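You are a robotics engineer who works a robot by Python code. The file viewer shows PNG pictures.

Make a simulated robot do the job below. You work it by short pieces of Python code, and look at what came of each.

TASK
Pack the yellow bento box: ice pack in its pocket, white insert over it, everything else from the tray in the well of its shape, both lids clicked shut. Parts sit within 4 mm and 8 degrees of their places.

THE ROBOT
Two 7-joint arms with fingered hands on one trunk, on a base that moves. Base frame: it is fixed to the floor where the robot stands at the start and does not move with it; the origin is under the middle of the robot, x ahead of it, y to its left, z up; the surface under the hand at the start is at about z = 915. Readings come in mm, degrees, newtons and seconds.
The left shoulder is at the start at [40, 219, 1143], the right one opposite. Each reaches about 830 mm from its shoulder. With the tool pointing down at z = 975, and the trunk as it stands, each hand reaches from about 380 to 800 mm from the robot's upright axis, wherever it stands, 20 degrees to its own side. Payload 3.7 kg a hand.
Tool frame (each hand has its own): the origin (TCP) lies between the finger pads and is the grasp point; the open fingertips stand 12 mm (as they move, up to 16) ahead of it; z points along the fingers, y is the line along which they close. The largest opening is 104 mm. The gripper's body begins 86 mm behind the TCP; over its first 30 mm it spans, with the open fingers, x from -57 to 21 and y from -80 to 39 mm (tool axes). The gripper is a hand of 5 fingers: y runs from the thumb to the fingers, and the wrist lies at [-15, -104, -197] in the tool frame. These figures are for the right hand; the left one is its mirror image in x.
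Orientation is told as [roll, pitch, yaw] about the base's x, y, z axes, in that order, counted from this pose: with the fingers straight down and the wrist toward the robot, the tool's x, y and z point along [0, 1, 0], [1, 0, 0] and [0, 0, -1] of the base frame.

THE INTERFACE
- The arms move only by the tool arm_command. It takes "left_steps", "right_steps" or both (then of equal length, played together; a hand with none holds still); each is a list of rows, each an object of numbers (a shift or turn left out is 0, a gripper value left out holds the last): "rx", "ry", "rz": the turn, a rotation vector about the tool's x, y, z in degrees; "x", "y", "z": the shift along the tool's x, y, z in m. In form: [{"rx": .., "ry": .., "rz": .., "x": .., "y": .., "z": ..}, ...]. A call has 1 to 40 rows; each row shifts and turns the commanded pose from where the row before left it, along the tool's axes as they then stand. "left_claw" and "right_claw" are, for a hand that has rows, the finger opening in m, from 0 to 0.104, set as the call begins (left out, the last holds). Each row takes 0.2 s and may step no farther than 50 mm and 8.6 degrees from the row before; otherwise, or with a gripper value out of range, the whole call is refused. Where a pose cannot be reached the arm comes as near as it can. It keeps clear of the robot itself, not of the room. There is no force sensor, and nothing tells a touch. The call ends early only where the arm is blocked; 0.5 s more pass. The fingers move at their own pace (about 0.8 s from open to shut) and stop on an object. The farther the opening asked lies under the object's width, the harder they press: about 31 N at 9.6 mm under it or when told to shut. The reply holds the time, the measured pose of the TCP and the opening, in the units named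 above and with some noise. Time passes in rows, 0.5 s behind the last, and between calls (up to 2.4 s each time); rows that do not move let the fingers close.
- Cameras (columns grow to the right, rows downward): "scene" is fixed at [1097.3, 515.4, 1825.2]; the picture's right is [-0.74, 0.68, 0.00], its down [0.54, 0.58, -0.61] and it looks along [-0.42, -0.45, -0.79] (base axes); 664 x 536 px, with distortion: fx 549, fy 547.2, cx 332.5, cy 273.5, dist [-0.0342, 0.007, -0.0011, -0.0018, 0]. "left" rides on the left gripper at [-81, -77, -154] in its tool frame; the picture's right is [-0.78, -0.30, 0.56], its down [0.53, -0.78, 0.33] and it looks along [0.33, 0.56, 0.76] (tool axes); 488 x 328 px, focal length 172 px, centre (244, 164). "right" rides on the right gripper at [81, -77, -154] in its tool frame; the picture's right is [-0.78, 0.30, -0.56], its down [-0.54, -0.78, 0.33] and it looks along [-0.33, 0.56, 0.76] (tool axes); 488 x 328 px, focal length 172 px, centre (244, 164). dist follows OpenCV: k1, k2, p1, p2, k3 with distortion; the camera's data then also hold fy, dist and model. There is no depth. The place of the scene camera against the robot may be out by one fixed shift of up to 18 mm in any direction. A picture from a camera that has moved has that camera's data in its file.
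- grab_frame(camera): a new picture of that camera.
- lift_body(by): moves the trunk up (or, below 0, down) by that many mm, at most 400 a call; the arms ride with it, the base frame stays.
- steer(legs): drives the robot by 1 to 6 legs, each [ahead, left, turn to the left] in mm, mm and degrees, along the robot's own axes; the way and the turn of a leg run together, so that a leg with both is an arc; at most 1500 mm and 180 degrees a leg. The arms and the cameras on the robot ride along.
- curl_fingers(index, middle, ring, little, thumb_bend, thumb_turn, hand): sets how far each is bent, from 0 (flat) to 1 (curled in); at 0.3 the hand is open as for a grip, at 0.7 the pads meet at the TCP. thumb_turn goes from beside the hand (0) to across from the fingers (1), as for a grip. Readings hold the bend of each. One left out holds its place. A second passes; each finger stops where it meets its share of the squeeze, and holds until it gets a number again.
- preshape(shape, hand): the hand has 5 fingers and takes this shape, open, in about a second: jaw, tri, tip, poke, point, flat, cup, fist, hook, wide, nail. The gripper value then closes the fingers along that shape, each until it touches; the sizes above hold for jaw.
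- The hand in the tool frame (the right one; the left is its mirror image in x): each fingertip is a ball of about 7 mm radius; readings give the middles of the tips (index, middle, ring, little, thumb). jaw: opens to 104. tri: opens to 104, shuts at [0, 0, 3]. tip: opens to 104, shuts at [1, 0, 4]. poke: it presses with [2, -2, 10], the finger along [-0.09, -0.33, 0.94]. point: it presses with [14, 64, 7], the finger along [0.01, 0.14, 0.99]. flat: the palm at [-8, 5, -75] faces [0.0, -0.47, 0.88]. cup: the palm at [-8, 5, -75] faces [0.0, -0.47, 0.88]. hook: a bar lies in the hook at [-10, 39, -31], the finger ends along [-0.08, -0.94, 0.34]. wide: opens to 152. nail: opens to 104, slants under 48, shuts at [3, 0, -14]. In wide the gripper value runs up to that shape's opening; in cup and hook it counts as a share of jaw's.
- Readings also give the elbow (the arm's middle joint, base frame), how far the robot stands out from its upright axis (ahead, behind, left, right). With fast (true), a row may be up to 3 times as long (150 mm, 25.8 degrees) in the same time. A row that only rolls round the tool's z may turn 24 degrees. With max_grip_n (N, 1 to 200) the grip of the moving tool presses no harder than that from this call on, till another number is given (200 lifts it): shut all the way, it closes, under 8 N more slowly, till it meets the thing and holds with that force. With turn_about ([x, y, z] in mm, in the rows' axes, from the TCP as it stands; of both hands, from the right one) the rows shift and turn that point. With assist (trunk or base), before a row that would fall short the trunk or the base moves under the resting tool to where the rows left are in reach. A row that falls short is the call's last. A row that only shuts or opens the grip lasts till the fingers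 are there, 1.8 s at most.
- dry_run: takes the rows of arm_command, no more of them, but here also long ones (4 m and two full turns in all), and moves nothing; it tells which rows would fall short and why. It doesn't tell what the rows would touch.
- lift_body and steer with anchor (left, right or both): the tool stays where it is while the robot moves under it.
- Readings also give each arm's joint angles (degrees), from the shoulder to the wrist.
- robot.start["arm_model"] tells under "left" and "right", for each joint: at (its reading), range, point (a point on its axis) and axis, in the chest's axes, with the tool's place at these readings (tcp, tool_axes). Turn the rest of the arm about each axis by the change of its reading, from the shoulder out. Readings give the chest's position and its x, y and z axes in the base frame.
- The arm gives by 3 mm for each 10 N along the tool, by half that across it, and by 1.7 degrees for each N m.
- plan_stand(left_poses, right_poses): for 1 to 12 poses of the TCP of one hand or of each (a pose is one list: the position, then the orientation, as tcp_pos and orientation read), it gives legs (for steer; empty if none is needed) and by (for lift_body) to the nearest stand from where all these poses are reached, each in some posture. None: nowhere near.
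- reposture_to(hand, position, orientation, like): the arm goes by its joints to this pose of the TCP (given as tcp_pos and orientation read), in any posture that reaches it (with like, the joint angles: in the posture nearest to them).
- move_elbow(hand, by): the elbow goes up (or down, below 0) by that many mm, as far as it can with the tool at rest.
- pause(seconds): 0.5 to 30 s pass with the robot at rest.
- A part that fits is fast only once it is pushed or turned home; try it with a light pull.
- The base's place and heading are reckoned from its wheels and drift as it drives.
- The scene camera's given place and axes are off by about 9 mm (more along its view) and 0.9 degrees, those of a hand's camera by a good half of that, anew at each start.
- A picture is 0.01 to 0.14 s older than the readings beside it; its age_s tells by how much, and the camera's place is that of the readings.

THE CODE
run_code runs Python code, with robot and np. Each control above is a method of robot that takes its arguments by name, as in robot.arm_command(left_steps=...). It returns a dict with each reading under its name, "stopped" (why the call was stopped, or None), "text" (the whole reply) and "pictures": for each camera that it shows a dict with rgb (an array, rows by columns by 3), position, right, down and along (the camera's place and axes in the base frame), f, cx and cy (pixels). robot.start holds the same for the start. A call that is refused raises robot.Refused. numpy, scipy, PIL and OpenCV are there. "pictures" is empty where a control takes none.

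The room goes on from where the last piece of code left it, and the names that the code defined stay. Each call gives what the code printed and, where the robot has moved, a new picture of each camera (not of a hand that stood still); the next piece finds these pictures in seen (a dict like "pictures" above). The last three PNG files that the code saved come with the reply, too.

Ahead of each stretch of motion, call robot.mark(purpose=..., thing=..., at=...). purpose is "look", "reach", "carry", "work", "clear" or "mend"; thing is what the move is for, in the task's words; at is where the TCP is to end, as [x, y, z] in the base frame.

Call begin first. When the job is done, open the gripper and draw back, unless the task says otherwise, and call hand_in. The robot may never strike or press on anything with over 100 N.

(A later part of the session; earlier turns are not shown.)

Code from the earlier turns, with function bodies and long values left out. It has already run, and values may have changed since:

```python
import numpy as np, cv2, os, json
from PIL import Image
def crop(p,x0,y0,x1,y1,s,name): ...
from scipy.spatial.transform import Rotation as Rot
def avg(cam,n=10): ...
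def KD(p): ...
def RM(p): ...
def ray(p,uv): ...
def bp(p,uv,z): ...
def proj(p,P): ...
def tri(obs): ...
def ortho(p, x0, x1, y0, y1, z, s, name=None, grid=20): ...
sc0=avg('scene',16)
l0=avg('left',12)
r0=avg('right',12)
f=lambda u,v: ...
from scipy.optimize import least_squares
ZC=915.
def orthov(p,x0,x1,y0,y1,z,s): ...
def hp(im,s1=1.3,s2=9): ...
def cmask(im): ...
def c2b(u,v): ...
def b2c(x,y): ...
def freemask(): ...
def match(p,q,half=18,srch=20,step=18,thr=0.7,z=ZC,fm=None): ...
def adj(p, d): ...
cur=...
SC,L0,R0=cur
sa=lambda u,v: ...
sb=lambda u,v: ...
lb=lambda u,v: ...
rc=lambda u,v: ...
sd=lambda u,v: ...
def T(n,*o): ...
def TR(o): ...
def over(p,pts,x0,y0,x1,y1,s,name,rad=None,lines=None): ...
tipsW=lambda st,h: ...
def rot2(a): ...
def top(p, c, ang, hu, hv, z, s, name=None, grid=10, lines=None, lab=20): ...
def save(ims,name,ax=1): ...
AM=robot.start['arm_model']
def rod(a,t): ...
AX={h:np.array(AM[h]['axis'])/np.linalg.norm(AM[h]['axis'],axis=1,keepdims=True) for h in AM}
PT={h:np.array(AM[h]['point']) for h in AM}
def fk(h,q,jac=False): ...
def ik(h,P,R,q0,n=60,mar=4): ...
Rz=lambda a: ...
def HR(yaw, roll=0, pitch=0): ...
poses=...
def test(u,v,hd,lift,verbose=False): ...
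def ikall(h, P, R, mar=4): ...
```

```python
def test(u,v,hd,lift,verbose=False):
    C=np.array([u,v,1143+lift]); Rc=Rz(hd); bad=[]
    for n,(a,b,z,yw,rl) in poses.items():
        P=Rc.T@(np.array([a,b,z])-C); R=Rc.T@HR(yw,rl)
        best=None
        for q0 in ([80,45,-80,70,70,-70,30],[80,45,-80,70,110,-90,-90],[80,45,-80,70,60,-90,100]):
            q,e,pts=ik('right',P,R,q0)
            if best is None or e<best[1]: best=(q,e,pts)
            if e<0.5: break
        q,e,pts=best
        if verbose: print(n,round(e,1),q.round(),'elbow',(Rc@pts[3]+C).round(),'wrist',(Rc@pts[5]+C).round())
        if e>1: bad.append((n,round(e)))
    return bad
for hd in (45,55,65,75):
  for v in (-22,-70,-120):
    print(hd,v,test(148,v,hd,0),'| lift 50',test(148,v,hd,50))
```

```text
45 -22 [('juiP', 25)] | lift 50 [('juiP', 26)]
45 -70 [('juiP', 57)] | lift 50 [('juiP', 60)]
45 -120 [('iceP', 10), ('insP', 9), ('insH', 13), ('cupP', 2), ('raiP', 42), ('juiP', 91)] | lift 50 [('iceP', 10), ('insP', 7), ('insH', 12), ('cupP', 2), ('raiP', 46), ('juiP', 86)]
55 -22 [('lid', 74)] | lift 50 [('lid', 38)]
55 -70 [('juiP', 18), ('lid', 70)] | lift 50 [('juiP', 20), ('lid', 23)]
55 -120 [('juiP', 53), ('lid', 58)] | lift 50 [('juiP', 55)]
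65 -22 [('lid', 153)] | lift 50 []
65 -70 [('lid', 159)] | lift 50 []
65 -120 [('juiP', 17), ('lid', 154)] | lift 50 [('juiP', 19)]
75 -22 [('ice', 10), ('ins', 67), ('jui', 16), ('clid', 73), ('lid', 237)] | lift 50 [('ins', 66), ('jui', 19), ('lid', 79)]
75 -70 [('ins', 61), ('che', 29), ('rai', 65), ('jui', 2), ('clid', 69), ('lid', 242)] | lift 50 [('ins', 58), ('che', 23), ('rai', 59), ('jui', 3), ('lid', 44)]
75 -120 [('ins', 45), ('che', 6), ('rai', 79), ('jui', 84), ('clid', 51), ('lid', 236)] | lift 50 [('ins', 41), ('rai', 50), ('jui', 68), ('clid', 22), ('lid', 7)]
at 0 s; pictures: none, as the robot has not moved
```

```python
print(test(148,-22,55,60,True))
def pose6(u,v,z,yw,rl=0,pt=0):
    R=Rz(8.5)@HR(yw,rl,pt); e=Rot.from_matrix(R@TR([0,0,0]).T).as_euler('xyz',degrees=True)
    return [*map(float,c2b(u,v)),float(z),*map(float,e)]
for ks in (['ice','iceP','ins','insP','cup','cupP','che','cheP','rai','raiP','jui','juiP'],['sA','sB','s1','lid','che','juiP'],['che','juiP'],['juiP']):
    print(ks,robot.plan_stand(right_poses=[pose6(*poses[k]) for k in ks])['text'])
print('wall',[b2c(*p[:2]) for p in bp(SC,[(243,111),(48,244),sd(100,335)],915)],[b2c(*p[:2]) for p in bp(R0,[f(1398,680),f(1398,450)],915)])
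print('edge',[b2c(*p[:2]) for p in bp(SC,[(243,111),(390,184),(540,260)],915)])
for z in (1060,1090,1120): print('bigjar top',z,b2c(*bp(SC,[(270+1247/3.5,972/3.5)],z)[:2]))
print('bigjar foot',b2c(*bp(SC,[(590,327)],915)[:2]), b2c(*bp(SC,[(585,351)],915)[:2]))
```

```text
ice 0.0 [ 55. 105. -79. 130.  42. -71. 103.] elbow [ 576. -337. 1242.] wrist [ 632.  -73. 1127.]
iceP 0.0 [ 77.  43. -83.  75.  44. -84.  90.] elbow [ 653.  -39. 1152.] wrist [ 692.  251. 1127.]
ins 0.0 [ 101.  127. -102.   84.  120.  -78.  -81.] elbow [ 471. -409. 1167.] wrist [ 759. -360. 1145.]
insP 0.0 [ 82.  44. -85.  76.  48. -87.  89.] elbow [ 656.  -40. 1172.] wrist [ 692.  251. 1159.]
insH 0.0 [ 94.  44. -90.  77.  55. -91.  86.] elbow [ 657.  -40. 1220.] wrist [ 692.  251. 1237.]
cup 0.0 [ 60.  98. -75.  96.  84. -38.  14.] elbow [ 598. -314. 1220.] wrist [ 782.  -98. 1142.]
cupP 0.0 [ 70.  52. -65.  73.  88. -60. -20.] elbow [ 660.  -91. 1140.] wrist [ 765.  183. 1159.]
che 0.0 [  91.  122. -111.   53.   77.  -31.  -10.] elbow [ 488. -403. 1193.] wrist [ 754. -500. 1113.]
cheP 0.0 [ 73.  49. -77.  76.  42. -58.  13.] elbow [ 658.  -71. 1144.] wrist [ 722.  215. 1130.]
rai 0.0 [ 105.  126. -102.   59.   97.  -51.  -25.] elbow [ 477. -404. 1156.] wrist [ 761. -474. 1131.]
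raiP 0.0 [ 71.  42. -65.  62.  85. -59. -22.] elbow [ 648.  -36. 1132.] wrist [ 759.  236. 1148.]
jui 0.0 [110. 123. -95.  43.  92. -57. -31.] elbow [ 495. -394. 1147.] wrist [ 753. -534. 1142.]
juiP 0.0 [ 77.  31. -58.  31.  87. -65. -44.] elbow [ 630.   23. 1152.] wrist [ 829.  239. 1159.]
sB 0.0 [ 58. 104. -77. 113.  50. -69.  95.] elbow [ 579. -334. 1237.] wrist [ 713.  -93. 1137.]
s1 0.0 [ 79.  54. -82.  81.  47. -83.  84.] elbow [ 664.  -93. 1167.] wrist [ 728.  193. 1155.]
sA 0.0 [  54.   93.  -68.  102.  117. -100. -129.] elbow [ 613. -294. 1208.] wrist [ 753.  -46. 1137.]
clid 0.0 [  92.  125. -105.   73.  100.  -40.  -12.] elbow [ 474. -409. 1192.] wrist [ 760. -418. 1125.]
lid 32.0 [  71.  143. -110.   89.  119.  -24.  -15.] elbow [ 385. -425. 1275.] wrist [ 638. -473. 1134.]
[('lid', 32)]
['ice', 'iceP', 'ins', 'insP', 'cup', 'cupP', 'che', 'cheP', 'rai', 'raiP', 'jui', 'juiP'] legs: [[1200.0, 150.0, 0.0], [0.0, 0.0, -60.0]]
by: 0.0
['sA', 'sB', 's1', 'lid', 'che', 'juiP'] legs: [[150.0, -75.0, 0.0], [0.0, 0.0, 90.0]]
by: 0.0
['che', 'juiP'] legs: [[1200.0, 150.0, 0.0], [0.0, 0.0, -60.0]]
by: 0.0
['juiP'] legs: [[150.0, 0.0, 0.0], [0.0, 0.0, 90.0]]
by: 0.0
wall [array([ 319.08, -624.94]), array([ 928.86, -633.15]), array([ 875.66, -631.98])] [array([ 313.38, -629.86]), array([ 443.24, -633.32])]
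edge [array([ 319.08, -624.94]), array([ 317.8 , -146.01]), array([318.83, 238.41])]
bigjar top 1060 [400.67 393.21]
bigjar top 1090 [431.13 391.32]
bigjar top 1120 [461.59 389.43]
bigjar foot [416.14 388.07] [473.22 401.06]
at 0 s; pictures: scene
```

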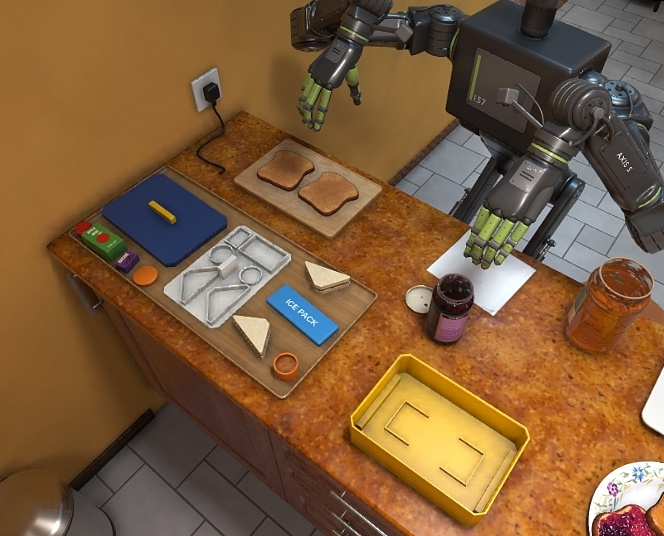

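```python
C=np.array([148,-23,1143+55.]); Rc=Rz(52.5)
handpts=np.array([[6,59,10],[-43,57,-12],[0,-60,9],[81,-77,-154],[100,-90,-160],[-58,20,-80],[24,30,-80]])
for tz in (1080,1130):
  P=Rc.T@(np.array([730,-69,tz])-C); R=Rc.T@HR(-6)
  q1,e,_=ik('right',P,R,[80,80,-80,100,60,-80,90]); print(q1,e)
  q0=np.array(AM['right']['at'])
  for t in np.linspace(0,1,11):
    p,r,pts=fk('right',q0+(q1-q0)*t); H=(p+handpts@r.T)@Rc.T+C
    print(round(t,1),(Rc@p+C).round(),'low',H[H[:,2].argmin()].round(),'elbow',(Rc@pts[3]+C).round())
print(test(148,-23,52.5,55))
```

```text
[ 64.44 104.06 -50.86 129.91  66.83 -93.99  83.58] 1.3919659970082435e-13
0.0 [ 546.  237. 1204.] low [ 577.  287. 1194.] elbow [ 648.  -36. 1228.]
0.1 [ 480.  252. 1202.] low [ 547.  268. 1181.] elbow [ 657.  -71. 1214.]
0.2 [ 427.  253. 1245.] low [ 471.  263. 1189.] elbow [ 662. -106. 1203.]
0.3 [ 418.  249. 1317.] low [ 417.  252. 1244.] elbow [ 662. -142. 1195.]
0.4 [ 465.  247. 1384.] low [ 514.  233. 1311.] elbow [ 658. -179. 1190.]
0.5 [ 556.  242. 1414.] low [ 674.  135. 1278.] elbow [ 651. -214. 1189.]
0.6 [ 661.  223. 1391.] low [ 644.  102. 1221.] elbow [ 639. -248. 1191.]
0.7 [ 746.  181. 1321.] low [ 601.   79. 1209.] elbow [ 624. -280. 1197.]
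0.8 [ 788.  114. 1228.] low [ 776.   76. 1182.] elbow [ 605. -309. 1207.]
0.9 [ 781.   27. 1139.] low [ 734.    6. 1108.] elbow [ 584. -335. 1220.]
1.0 [ 730.  -69. 1080.] low [ 789.  -69. 1070.] elbow [ 561. -357. 1236.]
[  65.64  100.35  -40.2   126.21   71.14 -103.85   78.44] 3.8223054311637833e-13
0.0 [ 546.  237. 1204.] low [ 577.  287. 1194.] elbow [ 648.  -36. 1228.]
0.1 [ 476.  255. 1212.] low [ 543.  273. 1190.] elbow [ 657.  -69. 1215.]
0.2 [ 422.  255. 1269.] low [ 464.  270. 1212.] elbow [ 662. -103. 1204.]
0.3 [ 417.  246. 1355.] low [ 463.  195. 1281.] elbow [ 663. -137. 1197.]
0.4 [ 473.  236. 1434.] low [ 456.  177. 1353.] elbow [ 660. -171. 1192.]
0.5 [ 572.  222. 1470.] low [ 679.  130. 1316.] elbow [ 653. -205. 1190.]
0.6 [ 682.  199. 1447.] low [ 652.  103. 1263.] elbow [ 643. -238. 1191.]
0.7 [ 766.  158. 1375.] low [ 612.   83. 1254.] elbow [ 629. -269. 1196.]
0.8 [ 802.   97. 1278.] low [ 788.   63. 1230.] elbow [ 613. -297. 1205.]
0.9 [ 787.   19. 1189.] low [ 739.    0. 1156.] elbow [ 595. -323. 1216.]
1.0 [ 730.  -69. 1130.] low [ 789.  -69. 1120.] elbow [ 574. -345. 1231.]
[('lid', 13)]
at 0 s; pictures: none, as the robot has not moved
```

```python
def show(r,keys=('stopped','t','right_tcp_pos','right_orientation','right_opening','right_shape','right_bend','right_fingertips','right_joint angles','right_elbow','robot x, y, heading')):
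    for k in keys:
        if k in r: print(k,':',r[k])
robot.mark(purpose='reach',thing='ice pack',at=[739,40,928])
r=robot.lift_body(by=55); show(r,('stopped','right_tcp_pos','chest position'))
th=np.radians(61); d=rot2(-30.5)@np.array([150,0.])*(th/2)/np.sin(th/2)
r=robot.steer(legs=[[float(d[0]),float(d[1]),61.]]); print(r['text'])
```

```text
stopped : None
right_tcp_pos : [454.3, -157.6, 1200.3]
chest position : [2.9, 0.5, 1199.5]
t: 4.5
left_tcp_pos: [153.4, 577.5, 1221.7]
left_orientation: [-0.1, 0.1, 62.1]
left_opening: 103.6
left_shape: jaw
left_bend: [0.3, 0.3, 0.3, 0.3, 0.3, 0.97]
left_fingertips: [[-5.3, 58.0, 3.6], [11.6, 58.9, 3.6], [27.7, 60.7, -0.4], [43.0, 57.1, -19.5], [0.2, -58.8, 2.3]]
left_joint angles: [88.4, 45.7, -42.6, 98.3, 65.5, -109.4, 37.3]
left_elbow: [-107.0, 447.0, 1203.0]
right_tcp_pos: [502.0, 327.3, 1202.2]
right_orientation: [0.1, 0.1, 62.1]
right_opening: 103.6
right_shape: jaw
right_bend: [0.3, 0.3, 0.3, 0.3, 0.3, 0.97]
right_fingertips: [[6.0, 58.2, 3.4], [-11.0, 59.1, 4.4], [-28.1, 59.0, 0.4], [-43.4, 56.8, -19.4], [-0.7, -58.6, 2.3]]
right_joint angles: [93.5, 38.6, -52.2, 113.5, -109.1, 113.1, -117.7]
right_elbow: [648.8, 74.7, 1227.8]
trunk travel left (down, up): [-436.0, 35.0]
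robot x, y, heading: [149.9, -1.0, 62.4]
stands out: [587.0, 317.0, 517.0, 480.0]
chest position: [151.9, 2.6, 1198.7]
chest axes: [[0.4675, 0.884, -0.0021], [-0.884, 0.4675, -0.0003], [0.0007, 0.002, 1.0]]
at 5 s; pictures: scene, right, left
```

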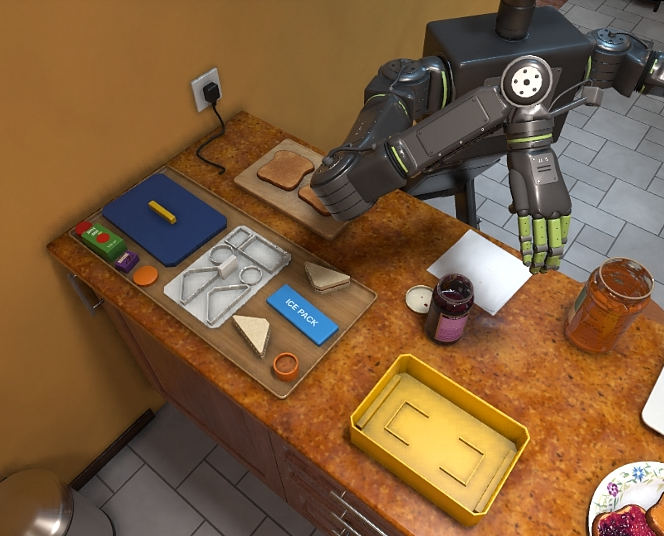

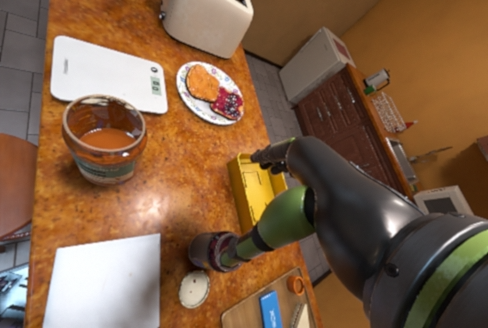

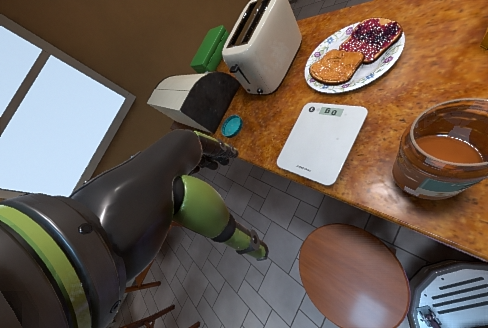

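```python
r=robot.grab_frame(camera='right'); print(r.keys()); print(r['text'])
Cb=np.array([151.9,2.6,1198.7]); Rb=np.array([[0.4675, 0.884, -0.0021], [-0.884, 0.4675, -0.0003], [0.0007, 0.002, 1.0]]).T
r1=avg('right',12); s1=avg('scene',8); l1=avg('left',4)
print({k:v for k,v in r1.items() if k!='rgb'})
P=np.array([725,38,1085.]); R=HR(2.2)
q1,e,_=ik('right',Rb.T@(P-Cb),Rb.T@R,[80,80,-80,100,60,-80,90]); print(q1,e)
```

```text
dict_keys(['stopped', 'text', 'taken', 'pictures'])
taken
{'position': array([ 394.6,  297.6, 1356.4]), 'right': array([ 0.82, -0.1 ,  0.56]), 'down': array([ 0.11, -0.94, -0.33]), 'along': array([ 0.55,  0.34, -0.76]), 'f': 171.7, 'cx': 244.0, 'cy': 164.0, 'age_s': 0.042}
[ 59.22 109.45 -46.6  132.33  69.78 -91.14  85.54] 2.690714549609373e-13
at 5 s; pictures: none, as the robot has not moved
```

```python
robot.mark(purpose='reach',thing='ice pack',at=[739,40,928])
try:
    r=robot.reposture_to(hand='right',position=[725,38,1085.],orientation=[0,0,2.2],like=[float(x) for x in q1]); show(r)
except robot.Refused as ex: print('refused',ex)
```

```text
stopped : None
t : 10.2
right_tcp_pos : [724.6, 37.0, 1086.3]
right_orientation : [0.1, 0.1, 2.4]
right_opening : 103.8
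right_shape : jaw
right_bend : [0.3, 0.3, 0.3, 0.3, 0.3, 0.97]
right_fingertips : [[6.0, 58.2, 3.4], [-11.0, 59.1, 4.4], [-28.1, 59.0, 0.4], [-43.4, 56.8, -19.4], [-0.7, -58.6, 2.3]]
right_joint angles : [59.5, 109.9, -46.9, 132.9, 69.9, -90.8, 85.7]
right_elbow : [598.5, -274.4, 1261.9]
robot x, y, heading : [149.9, -1.1, 62.4]
at 10 s; pictures: scene, right
```

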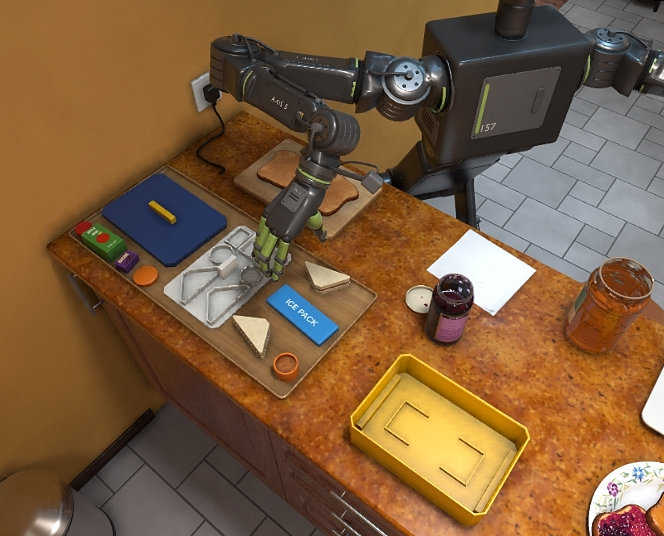

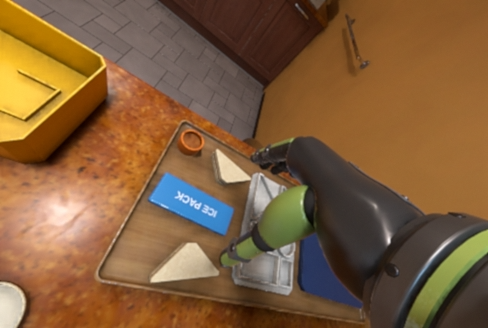

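```python
np.set_printoptions(precision=3,suppress=True)
ps=[robot.grab_frame(camera='right')['pictures']['right'] for i in range(4)]
for p in ps: print(p['position'],p['right'],p['along'])
def mount(r,p):
    R=TR(r['right_orientation']); return R.T@(p['position']-np.array(r['right_tcp_pos'])), RM(p)@R
print(r['pictures'].keys())
print(mount(robot.start,robot.start['pictures']['right'])); print(mount(r,seen['right']))
r2=avg('right',12); s2=avg('scene',8); rr2=r
```

```text
[ 645.  116. 1240.] [ 0.328 -0.764  0.556] [ 0.57  -0.309 -0.761]
[ 645.  116. 1240.] [ 0.328 -0.764  0.556] [ 0.57  -0.309 -0.761]
[ 645.  116. 1240.] [ 0.328 -0.764  0.556] [ 0.57  -0.309 -0.761]
[ 645.  116. 1240.] [ 0.328 -0.764  0.556] [ 0.57  -0.309 -0.761]
dict_keys([])
(array([  80.93 ,  -78.67 , -154.604]), array([[-0.777,  0.295, -0.557],
       [-0.534, -0.777,  0.333],
       [-0.334,  0.556,  0.761]]))
(array([  82.532,  -76.49 , -153.423]), array([[-0.776,  0.295, -0.558],
       [-0.535, -0.776,  0.334],
       [-0.334,  0.557,  0.76 ]]))
at 10 s; pictures: none, as the robot has not moved
```

```python
MT=[mount(robot.start,robot.start['pictures']['right']),mount(rr2,seen['right']),mount({'right_tcp_pos':[502.0,327.3,1202.2],'right_orientation':[0.1,0.1,62.1]},r1)]
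def getmount():
    t=(np.sum([m[0] for m in MT],0)+np.array([81,-77,-154.])*4)/(len(MT)+4)
    R=Rot.from_matrix([m[1] for m in MT]).mean().as_matrix(); return t,R
def tcp_of(p):
    t,Rm=getmount(); R=RM(p).T@Rm   # tool axes as columns
    return p['position']-R@t,R
def setpose(p,pos,R):
    q=dict(p); q['position']=pos; q['right'],q['down'],q['along']=R; return q
def adjc(p,d):
    R=RM(p); return setpose(p,p['position']+R.T@d[:3],Rot.from_rotvec(np.radians(d[3:6])).as_matrix().T@R)
def odo(p,o):
    Q=Rz(o[2]); c=np.array([700,0,0.])
    return setpose(p,Q@(p['position']-c)+c+[o[0],o[1],0],RM(p)@Q.T)
# views: name -> (raw picture, hand, stand)
V={'r0':(r0,'R',0),'l0':(l0,'L',0),'r1':(r1,'R',1),'r2':(r2,'R',1)}
CAL=dict(sc=np.array([2.98,-1.28,-13.28,.23,.29,1.08]),R=np.r_[RM(r0)@[2.64,3.89,1.69],.21,-.16,.13],L=np.r_[RM(l0)@[-3.36,-3.44,-.71],.28,-.26,-.23],o0=np.zeros(3),z=np.array([915.]))
VD={}; VM={}
def cam(n,CAL=None,VD_=None):
    CAL=CAL or globals()['CAL']; VD_=VD if VD_ is None else VD_
    p,h,s=V[n]; q=adjc(p,CAL[h]+VD_.get(n,np.zeros(6)))
    return odo(q,CAL['o%d'%s]) if ('o%d'%s) in CAL else q
def scam(p=None,CAL=None): return adj(sc0 if p is None else p,(CAL or globals()['CAL'])['sc'])
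def localize(n,first=20):
    q=cam(n); S=scam(); zc=CAL['z'][0]
    for sr in (first,5):
        a,b,o=match(q,S,srch=sr,z=zc)
        if len(o)<8: print(n,'few matches',len(o)); return None
        B=bp(S,b,zc); q0=cam(n)
        s=least_squares(lambda d:np.r_[((proj(adjc(q0,d),B)-a)/0.15).ravel(),d/np.array([5,5,5,1,1,1])],np.zeros(6),loss='cauchy')
        q=adjc(q0,s.x)
    e=np.linalg.norm(proj(q,B)-a,axis=1); k=e<0.6
    idx=np.where(k)[0]; idx=idx[np.linspace(0,len(idx)-1,min(len(idx),120)).astype(int)]
    VM[n]=(a[idx],b[idx]); print(n,'matches',len(o),k.sum(),'med px',np.median(e).round(2),'d',s.x)
    return q
TIPOBS=[('r0',[6.0,58.2,3.4],(200+329.5/6-.5,120+230.5/6-.5)),('r0',[-11,59.1,4.4],(200+381.5/6-.5,120+268.5/6-.5)),('r0',[-28.1,59,.4],(200+448.5/6-.5,120+298.5/6-.5)),('r0',[-.7,-58.6,2.3],(200+163.5/6-.5,120+828.5/6-.5))]
SCOBS=[]
def BA():
    global CAL,VD,SC,ZC
    names=[n for n in V if n in VM]; keys=list(CAL); sz=[len(CAL[k]) for k in keys]
    SIG=dict(sc=[11,11,13,.6,.6,.6],R=[3,3,3,.35,.35,.35],L=[3,3,3,.35,.35,.35],z=[1.0])
    def un(x):
        c={};i=0
        for k,s in zip(keys,sz): c[k]=x[i:i+s]; i+=s
        return c,{n:x[i+6*j:i+6*j+6] for j,n in enumerate(names)}
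    def res(x):
        c,vd=un(x); S=scam(None,c); r=[]
        for n in names:
            a,b=VM[n]; r.append(((proj(cam(n,c,vd),bp(S,b,c['z'][0]))-a)/0.25).ravel()); r.append(vd[n]/np.array([.6,.6,.6,.1,.1,.1]))
        for n,t,uv in TIPOBS:
            P,R=tcp_of(V[n][0]); r.append((proj(adjc(V[n][0],c[V[n][1]]),P+R@np.array(t))[0]-uv)/1.0)
        for P,uv in SCOBS: r.append((proj(S,P)[0]-uv)/0.8)
        for k in keys: r.append((c[k]-(915 if k=='z' else 0))/np.array(SIG.get(k,[15,15,2])))
        return np.concatenate(r)
    x0=np.concatenate([CAL[k] for k in keys]+[VD.get(n,np.zeros(6)) for n in names])
    s=least_squares(res,x0,loss='soft_l1',x_scale='jac',max_nfev=30)
    CAL,VD=un(s.x); SC=scam(); ZC=CAL['z'][0]
    sd_=np.sqrt(np.diag(np.linalg.inv(s.jac.T@s.jac))); cs,_=un(sd_)
    for k in keys: print(k,CAL[k].round(2),'+-',cs[k].round(2))
    for n in names: print('  ',n,VD[n].round(2))
for n in V: localize(n)
BA()
```

```text
r0 matches 158 150 med px 0.08 d [ 0.005 -0.104  0.001 -0.007 -0.015 -0.001]
l0 matches 221 220 med px 0.04 d [ 0.237  0.059 -0.044 -0.    -0.037  0.005]
r1 matches 211 209 med px 0.1 d [ 4.342  7.042 -0.588 -0.637  0.363  0.703]
r2 matches 44 43 med px 0.06 d [ 3.953  5.048  2.154 -0.521  0.606  0.545]
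sc [-4.08 14.75 -9.58  0.14 -0.24  0.54] +- [2.42 2.18 2.37 0.03 0.11 0.14]
R [-1.76 -3.76 -2.2   0.08 -0.07  0.24] +- [0.64 0.81 1.25 0.12 0.1  0.14]
L [ 3.66  1.14 -2.99  0.33 -0.22 -0.05] +- [1.75 1.45 1.3  0.15 0.13 0.17]
o0 [ 0.75 10.12  0.94] +- [1.39 1.68 0.13]
z [914.55] +- [1.05]
   r0 [ 0.08 -0.22 -0.14  0.02 -0.01  0.02]
   l0 [ 0.09  0.04 -0.09  0.02 -0.02 -0.  ]
   r1 [ 0.74  0.05 -0.41 -0.02  0.05  0.01]
   r2 [-0.88  0.25  0.28 -0.   -0.02 -0.02]
at 10 s; pictures: none, as the robot has not moved
```

```python
np.set_printoptions(precision=2,suppress=True)
L0=cam('l0'); R0=cam('r0')
def T(n,*o):
    X,e=tri(o); print(n,X,np.abs(e).max()); return X
ic=np.array([T('ice fr',(SC,sa(866,597)),(L0,lb(917,311)),(R0,rc(731,565))),
T('ice nr',(SC,sa(945,536)),(L0,lb(1000,361)),(R0,rc(682,628))),
T('ice nl',(SC,sa(1155,708)),(L0,lb(704,574)),(R0,rc(350,402))),
T('ice fl',(SC,sa(1078,775)),(L0,lb(643,518)),(R0,rc(425,337)))]); print(ic.mean(0))
T('tray corner',(SC,sa(1306,582)),(L0,lb(845,735)),(R0,rc(160,563)))
def rect(a,b): return np.array([[a/2,b/2],[a/2,-b/2],[-a/2,-b/2],[-a/2,b/2],[a/2,b/2]])
def octo(a,b,c): a/=2;b/=2; return np.array([[a,b-c],[a,-b+c],[a-c,-b],[-a+c,-b],[-a,-b+c],[-a,b-c],[-a+c,b],[a-c,b],[a,b-c]])
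def circ(d,c=(0,0),n=36): t=np.linspace(0,2*np.pi,n+1); return np.c_[np.cos(t),np.sin(t)]*d/2+c
def W(poly,c,ang,z): return np.c_[np.array(poly)@rot2(ang).T+np.array(c[:2]),np.full(len(poly),z)]
ci=ic.mean(0)
save([top(p,ci,3.1,45,90,ci[2],4,lines=[rect(52,145)]) for p in (SC,cam('r2'),L0)],'a.png',0)
bc=[bp(SC,proj(cur[0],[*c2b(796.5,266),981]),981)][0]; print(bc)
save([top(p,bc,9.1,95,135,981,3.5,lines=[octo(163.,243.,11)]) for p in (SC,cam('r2'),L0,cam('r1'))][:2],'b.png',0)
save([top(p,bc,9.1,95,135,981,3.5,lines=[octo(163.,243.,11)]) for p in (L0,cam('r1'))],'c.png',0)
```

```text
ice fr [768.79 -22.34 931.41] 0.2
ice nr [716.37 -23.74 932.5 ] 0.3
ice nl [708.91 121.58 930.68] 0.4
ice fl [761.22 125.38 932.34] 0.2
[738.82  50.22 931.73]
tray corner [601.32 117.62 925.42] 0.5
[743.74 391.83 981.  ]
at 10 s; pictures: a.png, b.png, c.png
```

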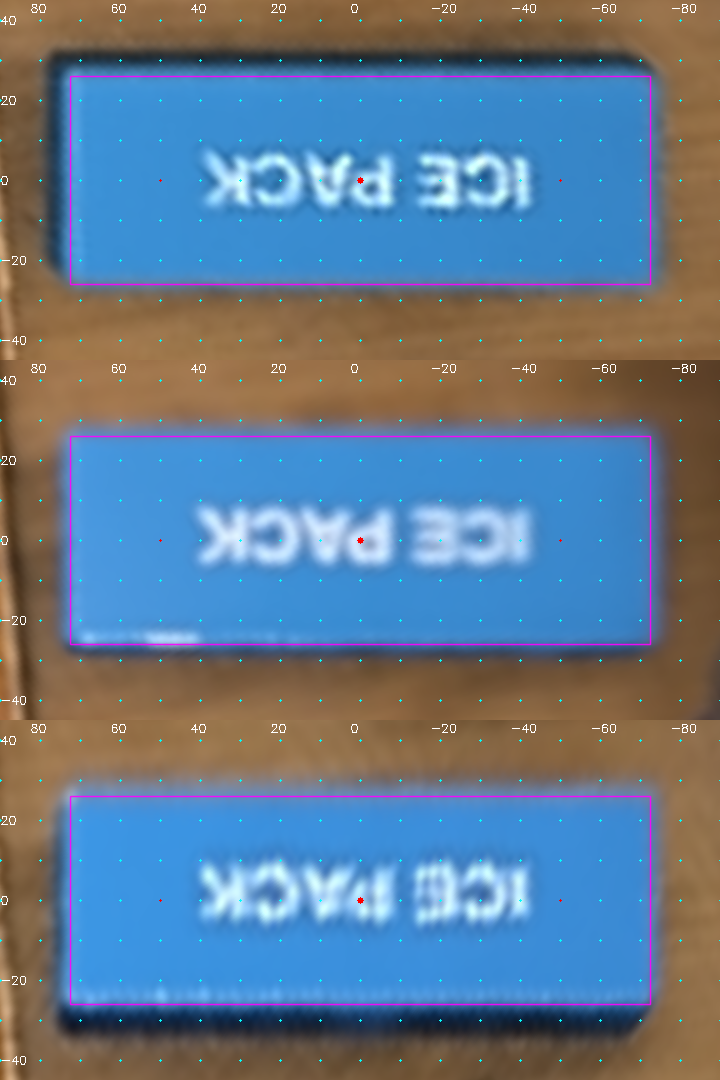

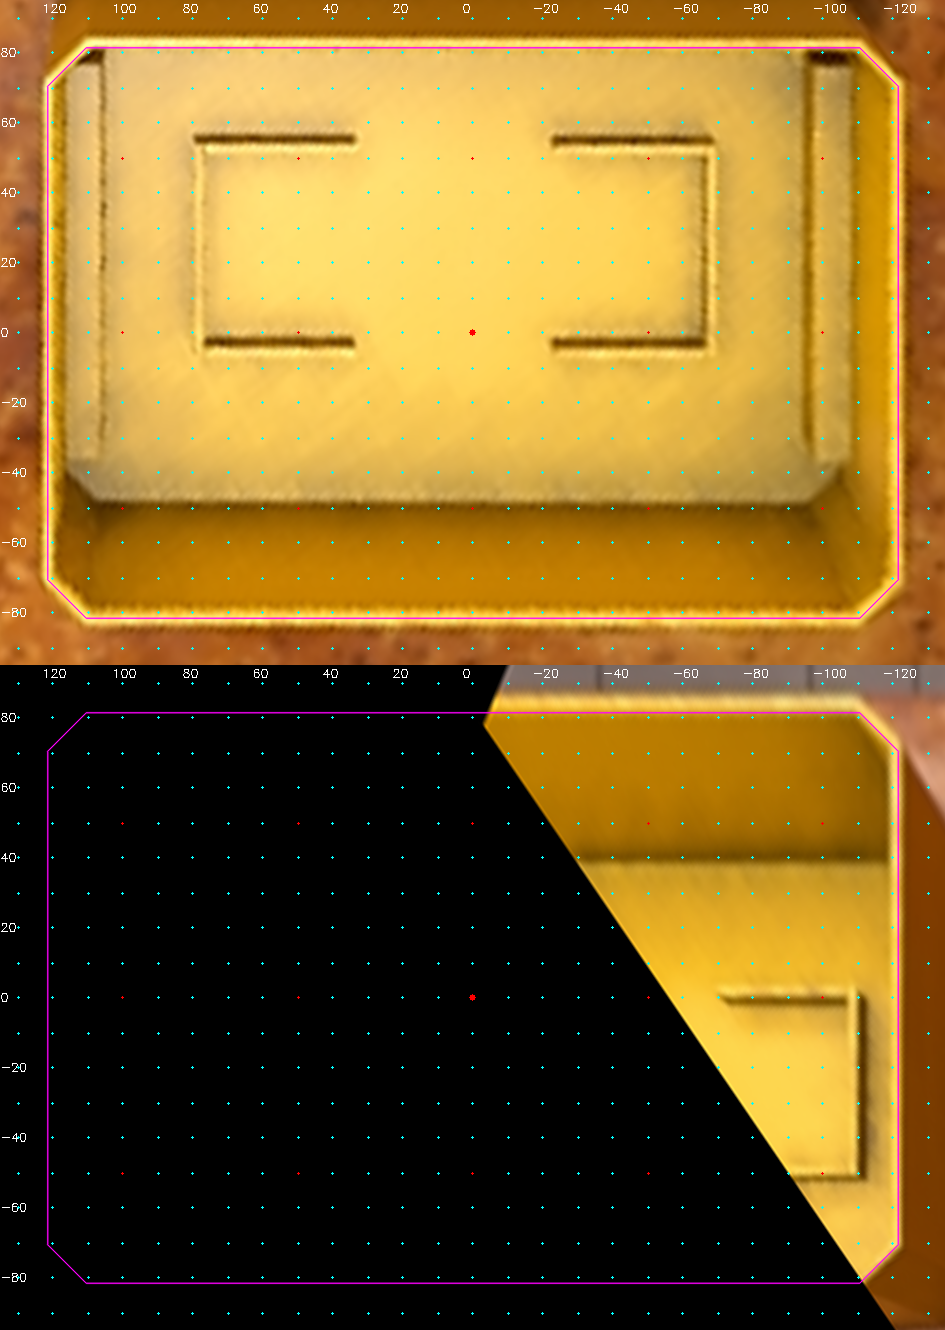

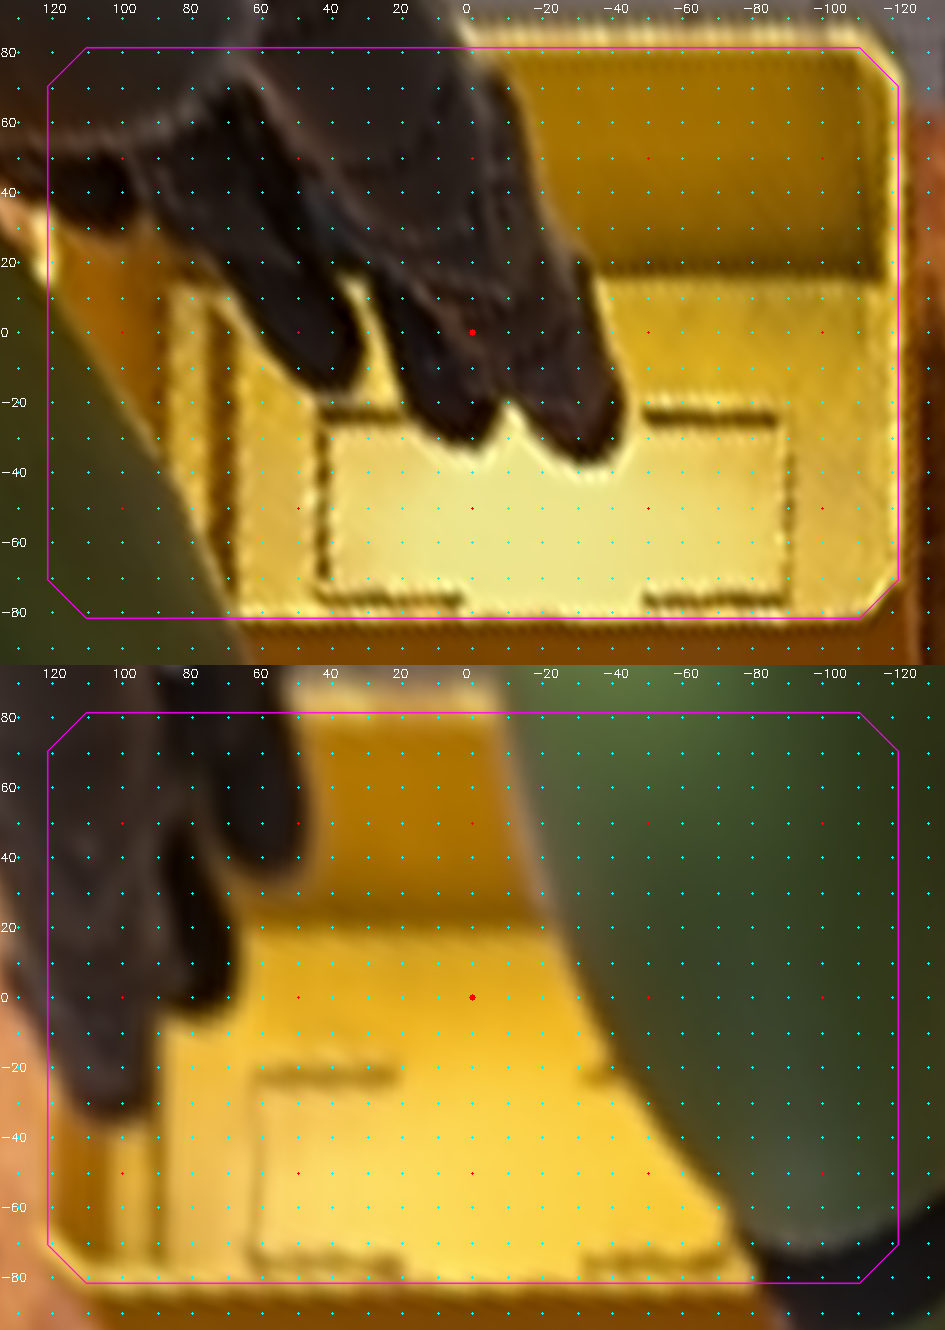

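```python
save([top(p,(740,30),0,135,110,945.5,3.3) for p in (SC,cam('r2'))],'a.png')
save([top(p,(744.7,392),9.1,50,100,921,5,lines=[rect(56,149)]) for p in (SC,L0)],'b.png',0)
```

```text
at 10 s; pictures: a.png, b.png
```

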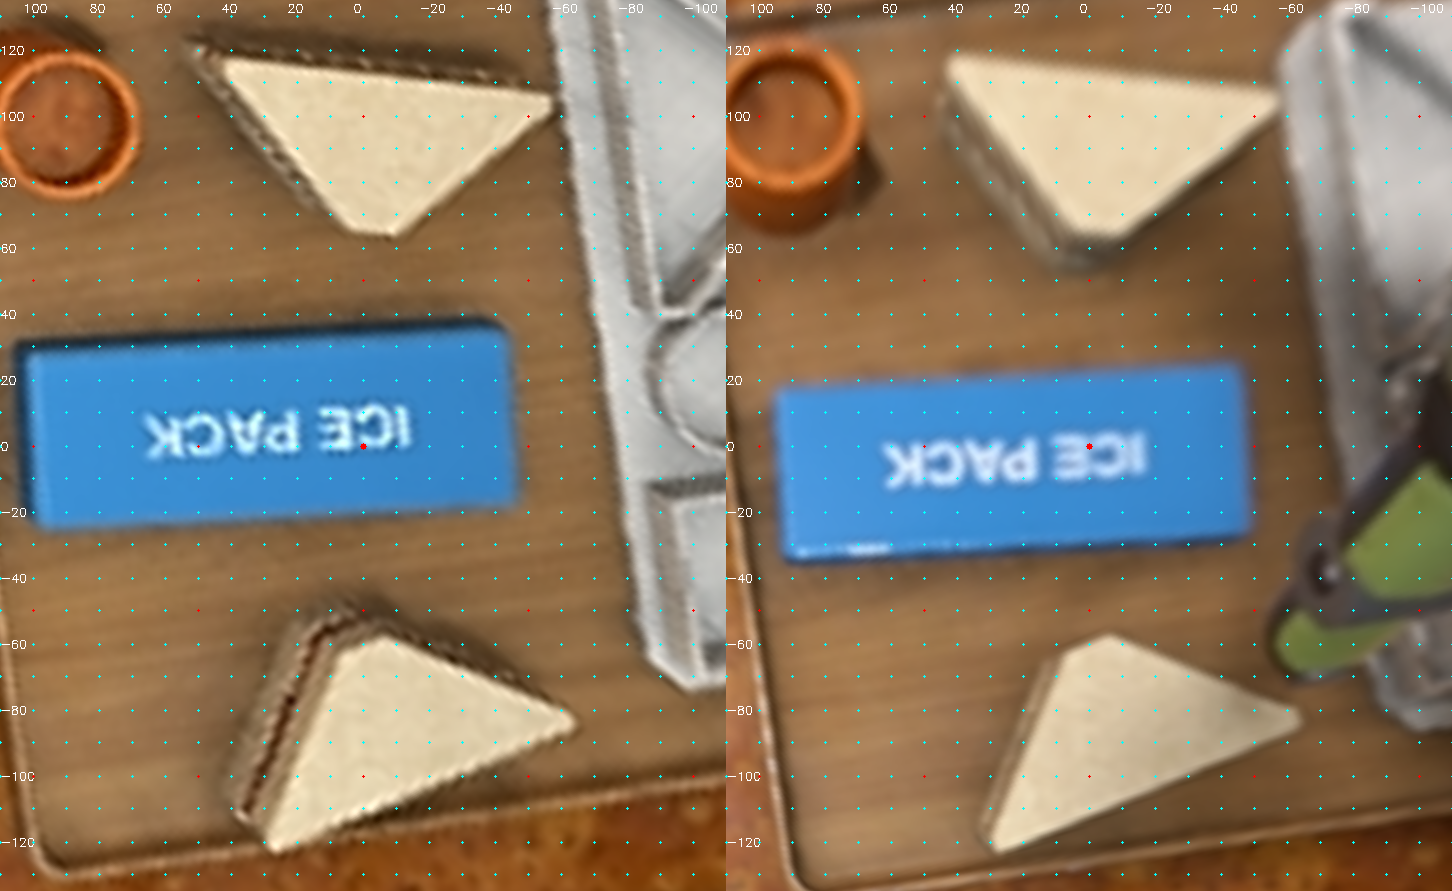

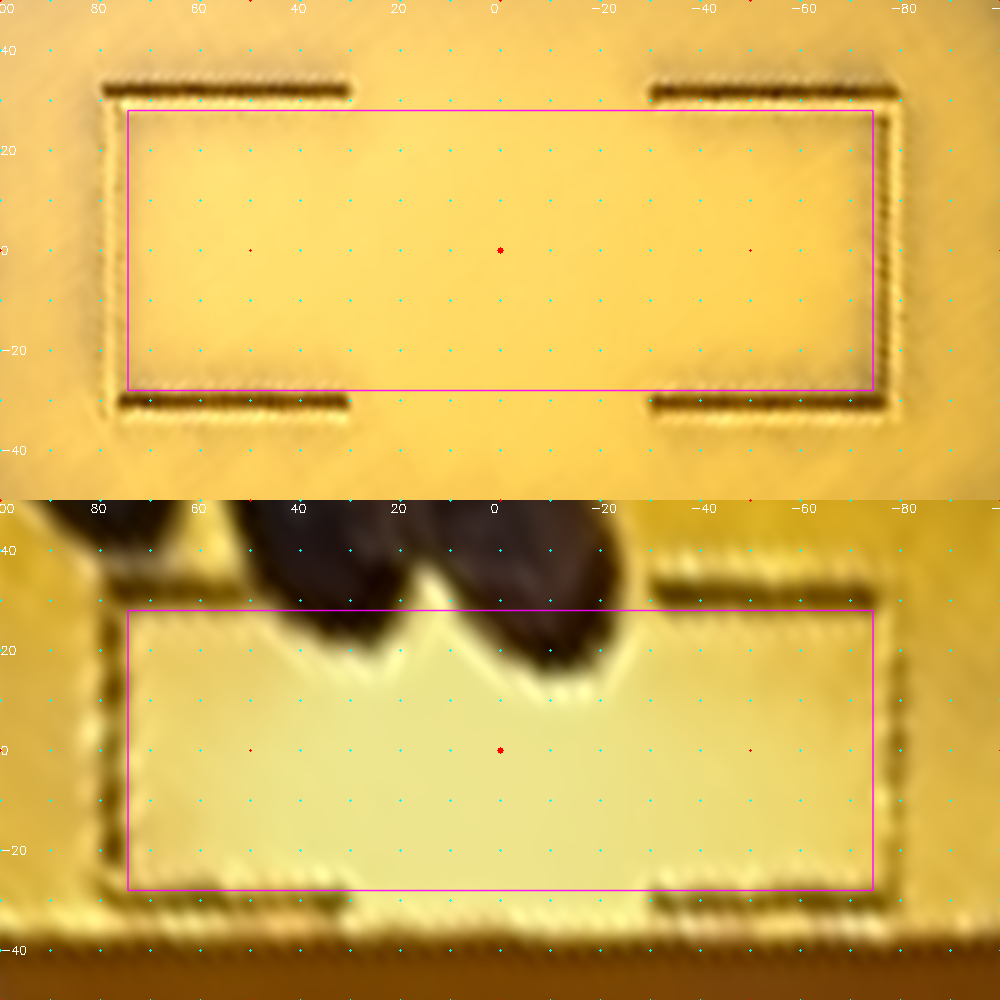

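```python
from scipy.spatial.transform import Slerp
CMD=(np.array([725,38,1085.]),HR(2.2))
def plan(wps,start=None,win=1.6):
    # wps: (P,R,mm per row[,deg per row])
    P0,R0_=start or CMD; ts=[0]; Ps=[P0]; Rs=[R0_]
    for w in wps:
        P,R,v=np.array(w[0],float),w[1],w[2]; wv=w[3] if len(w)>3 else 8.0
        d=np.linalg.norm(P-Ps[-1]); a=np.degrees(Rot.from_matrix(R@Rs[-1].T).magnitude())
        ts.append(ts[-1]+max(d/v,a/wv,1e-3)); Ps.append(P); Rs.append(R)
    ts=np.array(ts); Ps=np.array(Ps); sl=Slerp(ts,Rot.from_matrix(Rs))
    n=int(np.ceil(ts[-1]+win-1e-6)); out=[]
    for k in range(1,n+1):
        t=k*(ts[-1]+win)/n; tt=np.clip(np.linspace(t-win,t,9),0,ts[-1])
        out.append((np.array([np.interp(tt,ts,Ps[:,i]).mean() for i in range(3)]),sl(tt).mean().as_matrix()))
    return out
def rows_of(path,start=None):
    P,R=start or CMD; rows=[]
    for P1,R1 in path:
        t=R.T@(P1-P)/1000; rv=np.degrees(Rot.from_matrix(R.T@R1).as_rotvec())
        rows.append(dict(x=float(t[0]),y=float(t[1]),z=float(t[2]),rx=float(rv[0]),ry=float(rv[1]),rz=float(rv[2]))); P,R=P1,R1
    return rows
def dry(wps,start=None):
    rows=rows_of(plan(wps)); r=robot.dry_run(right_steps=rows[:40]); print(len(rows),'rows;',r['text'])
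def ypr(R):
    e=Rot.from_matrix(R@TR([0,0,0]).T).as_euler('ZYX',degrees=True); return np.array([e[0],-e[2],-e[1]])
def go(wps,claw=None,win=1.6,hold=0,**kw):
    global CMD,LAST
    path=plan(wps,win=win) if wps else []; path+=[path[-1] if path else CMD]*hold
    while path:
        n=len(path) if len(path)<=40 else (len(path)+1)//2 if len(path)<=80 else 40
        part,path=path[:n],path[n:]
        a=dict(right_steps=rows_of(part),**kw)
        if claw is not None: a['right_claw']=claw/1000
        r=robot.arm_command(**a); CMD=part[-1]; LAST=r
        if r['stopped']: print('STOPPED',r['stopped']); print(r['text']); break
    rep(r); return r
def rep(r):
    global LAST; LAST=r
    P=np.array(r['right_tcp_pos']); R=TR(r['right_orientation'])
    print('t',r['t'],'tcp',P,'err',P-CMD[0],'ypr',ypr(R),'rot err',np.degrees(Rot.from_matrix(R@CMD[1].T).as_rotvec()),'open',r['right_opening'])
    print('  q',r['right_joint angles'],'elbow',r['right_elbow'],'\n  bend',r['right_bend'],'tips',r['right_fingertips'])
NV=[2]
def snap(loc=True,n=10,ns=6):
    global rv,sv
    NV[0]+=1; nm='r%d'%NV[0]; p=avg('right',n); V[nm]=(p,'R',1)
    sv=scam(avg('scene',ns)); SV[nm]=sv; RD[nm]=LAST
    MT.append(mount(LAST,p))
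    P,R=tcp_of(p); print(nm,'tcp by cam data',P,'err',P-CMD[0],'rot',np.degrees(Rot.from_matrix(R@CMD[1].T).as_rotvec()))
    rv=cam(nm)
    if loc:
        q=localize(nm,8)
    return nm
SV={};RD={}
ICE=np.array([739.0,49.8]); g=ICE+rot2(3.1)@[0,9]
robot.mark(purpose='reach',thing='ice pack',at=[*g,931])
wp=[([*g,965],HR(3.1),35)]
dry(wp+[([*g,931],HR(3.1),15)])
go(wp,claw=70); snap()
over(rv,tipsW(LAST,'right'),140,100,340,300,5,'a.png',7,lines=[W(rect(55,148),ICE,3.1,932)]);
over(sv,tipsW(LAST,'right'),230,170,390,360,6,'b.png',7);
```

```text
8 rows; every row is in reach
right fingertips at the last pose, as now bent (base frame): [[796.0, 68.0, 928.0], [798.0, 51.0, 927.0], [799.0, 34.0, 931.0], [798.0, 19.0, 950.0], [680.0, 56.0, 929.0]]
t 11.8 tcp [738.7  58.4 962.7] err [ 0.19 -0.39 -2.3 ] ypr [ 2.9 -0.  -0.3] rot err [-0.02  0.3  -0.2 ] open 67.1
  q [49.1, 103.0, -63.5, 130.5, 49.7, -76.7, 99.0] elbow [626.0, -245.1, 1239.6] 
  bend [0.43, 0.43, 0.43, 0.45, 0.45, 0.99] tips [[6.0, 42.4, 4.4], [-11.2, 41.0, 3.9], [-27.2, 43.0, -0.1], [-42.1, 41.7, -12.4], [-0.1, -42.8, 2.9]]
r3 tcp by cam data [739.69  60.37 962.46] err [ 1.17  1.58 -2.54] rot [ 0.08  0.38 -0.18]
r3 matches 38 36 med px 0.05 d [-0.09  0.55 -1.4   0.03  0.17  0.02]
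at 12 s; pictures: scene, right, a.png, b.png
```

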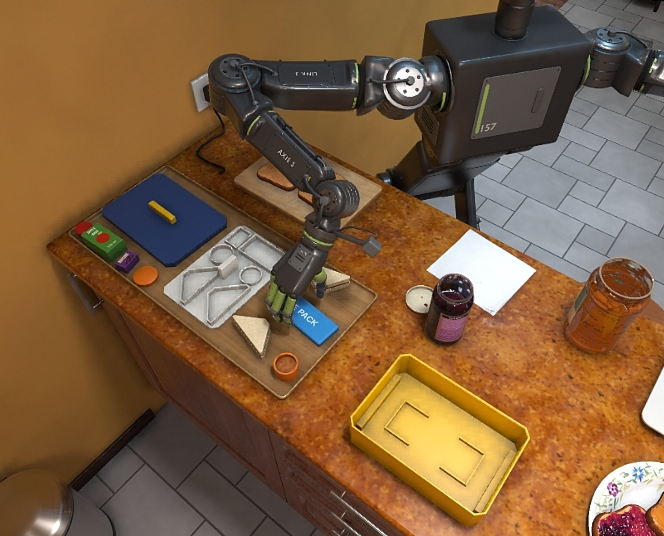

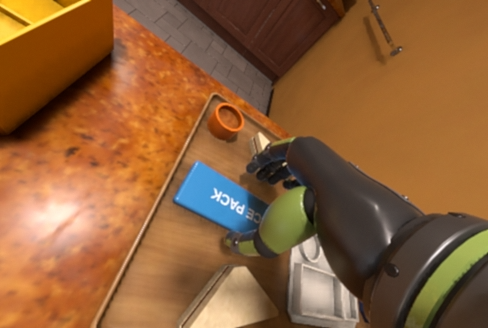

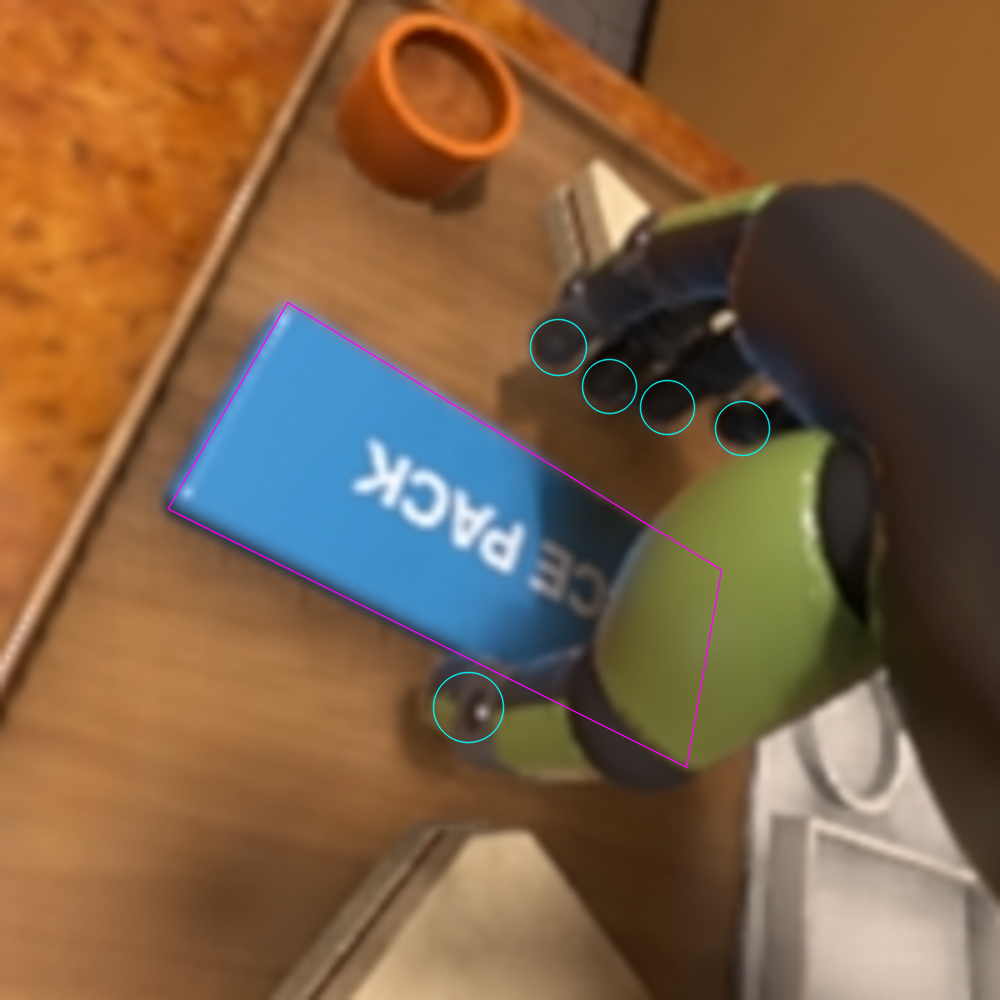

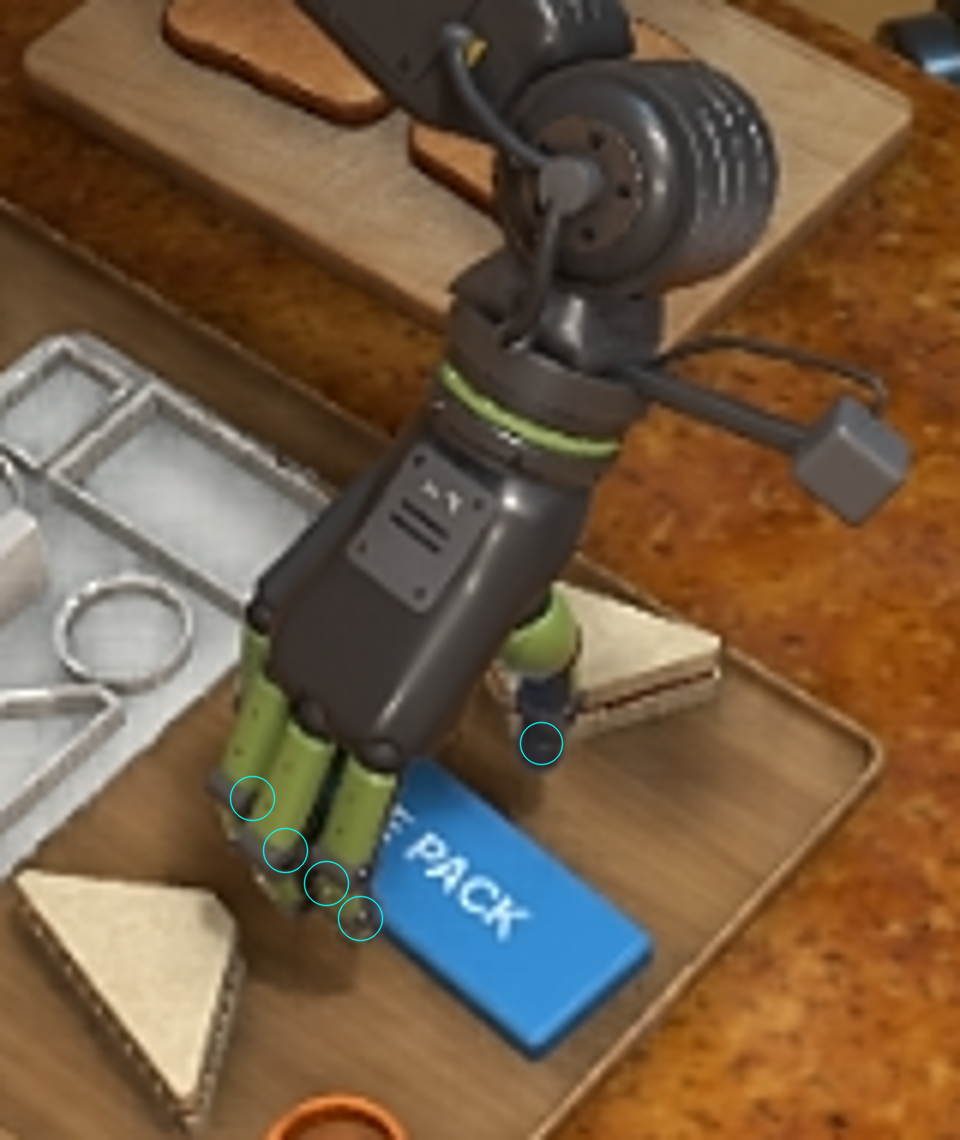

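```python
go([([g[0]-0.3,g[1]-0.5,932.7],HR(3.1),15)])
go([],claw=0,hold=1,max_grip_n=20); snap()
over(rv,tipsW(LAST,'right'),120,100,320,300,5,'a.png',7,lines=[W(rect(55,148),ICE,3.1,932)]);
```

```text
t 13.0 tcp [738.3  59.2 931.9] err [ 0.09  0.91 -0.8 ] ypr [ 2.9  0.1 -0.2] rot err [-0.11  0.19 -0.2 ] open 67.1
  q [46.3, 101.0, -67.1, 129.4, 44.3, -74.0, 103.1] elbow [632.6, -237.3, 1234.3] 
  bend [0.43, 0.43, 0.43, 0.45, 0.45, 0.99] tips [[6.0, 42.4, 4.4], [-11.2, 41.0, 3.9], [-27.2, 43.0, -0.1], [-42.1, 41.7, -12.4], [-0.1, -42.2, 2.4]]
t 14.1 tcp [738.4  59.1 931.7] err [ 0.19  0.81 -1.  ] ypr [ 3.   0.  -0.2] rot err [-0.01  0.2  -0.1 ] open 51.2
  q [46.3, 101.0, -67.1, 129.3, 44.3, -73.9, 103.0] elbow [632.6, -237.3, 1234.3] 
  bend [0.5, 0.5, 0.51, 0.45, 0.51, 1.0] tips [[5.5, 33.1, 3.8], [-11.6, 33.0, 3.5], [-27.5, 32.8, 1.0], [-42.5, 42.4, -12.0], [0.9, -32.5, 3.6]]
r4 tcp by cam data [738.55  58.84 932.71] err [0.34 0.55 0.01] rot [-0.05  0.36 -0.17]
r4 matches 37 35 med px 0.06 d [-1.42  0.16 -0.13  0.15  0.08  0.07]
at 14 s; pictures: scene, right, a.png
```

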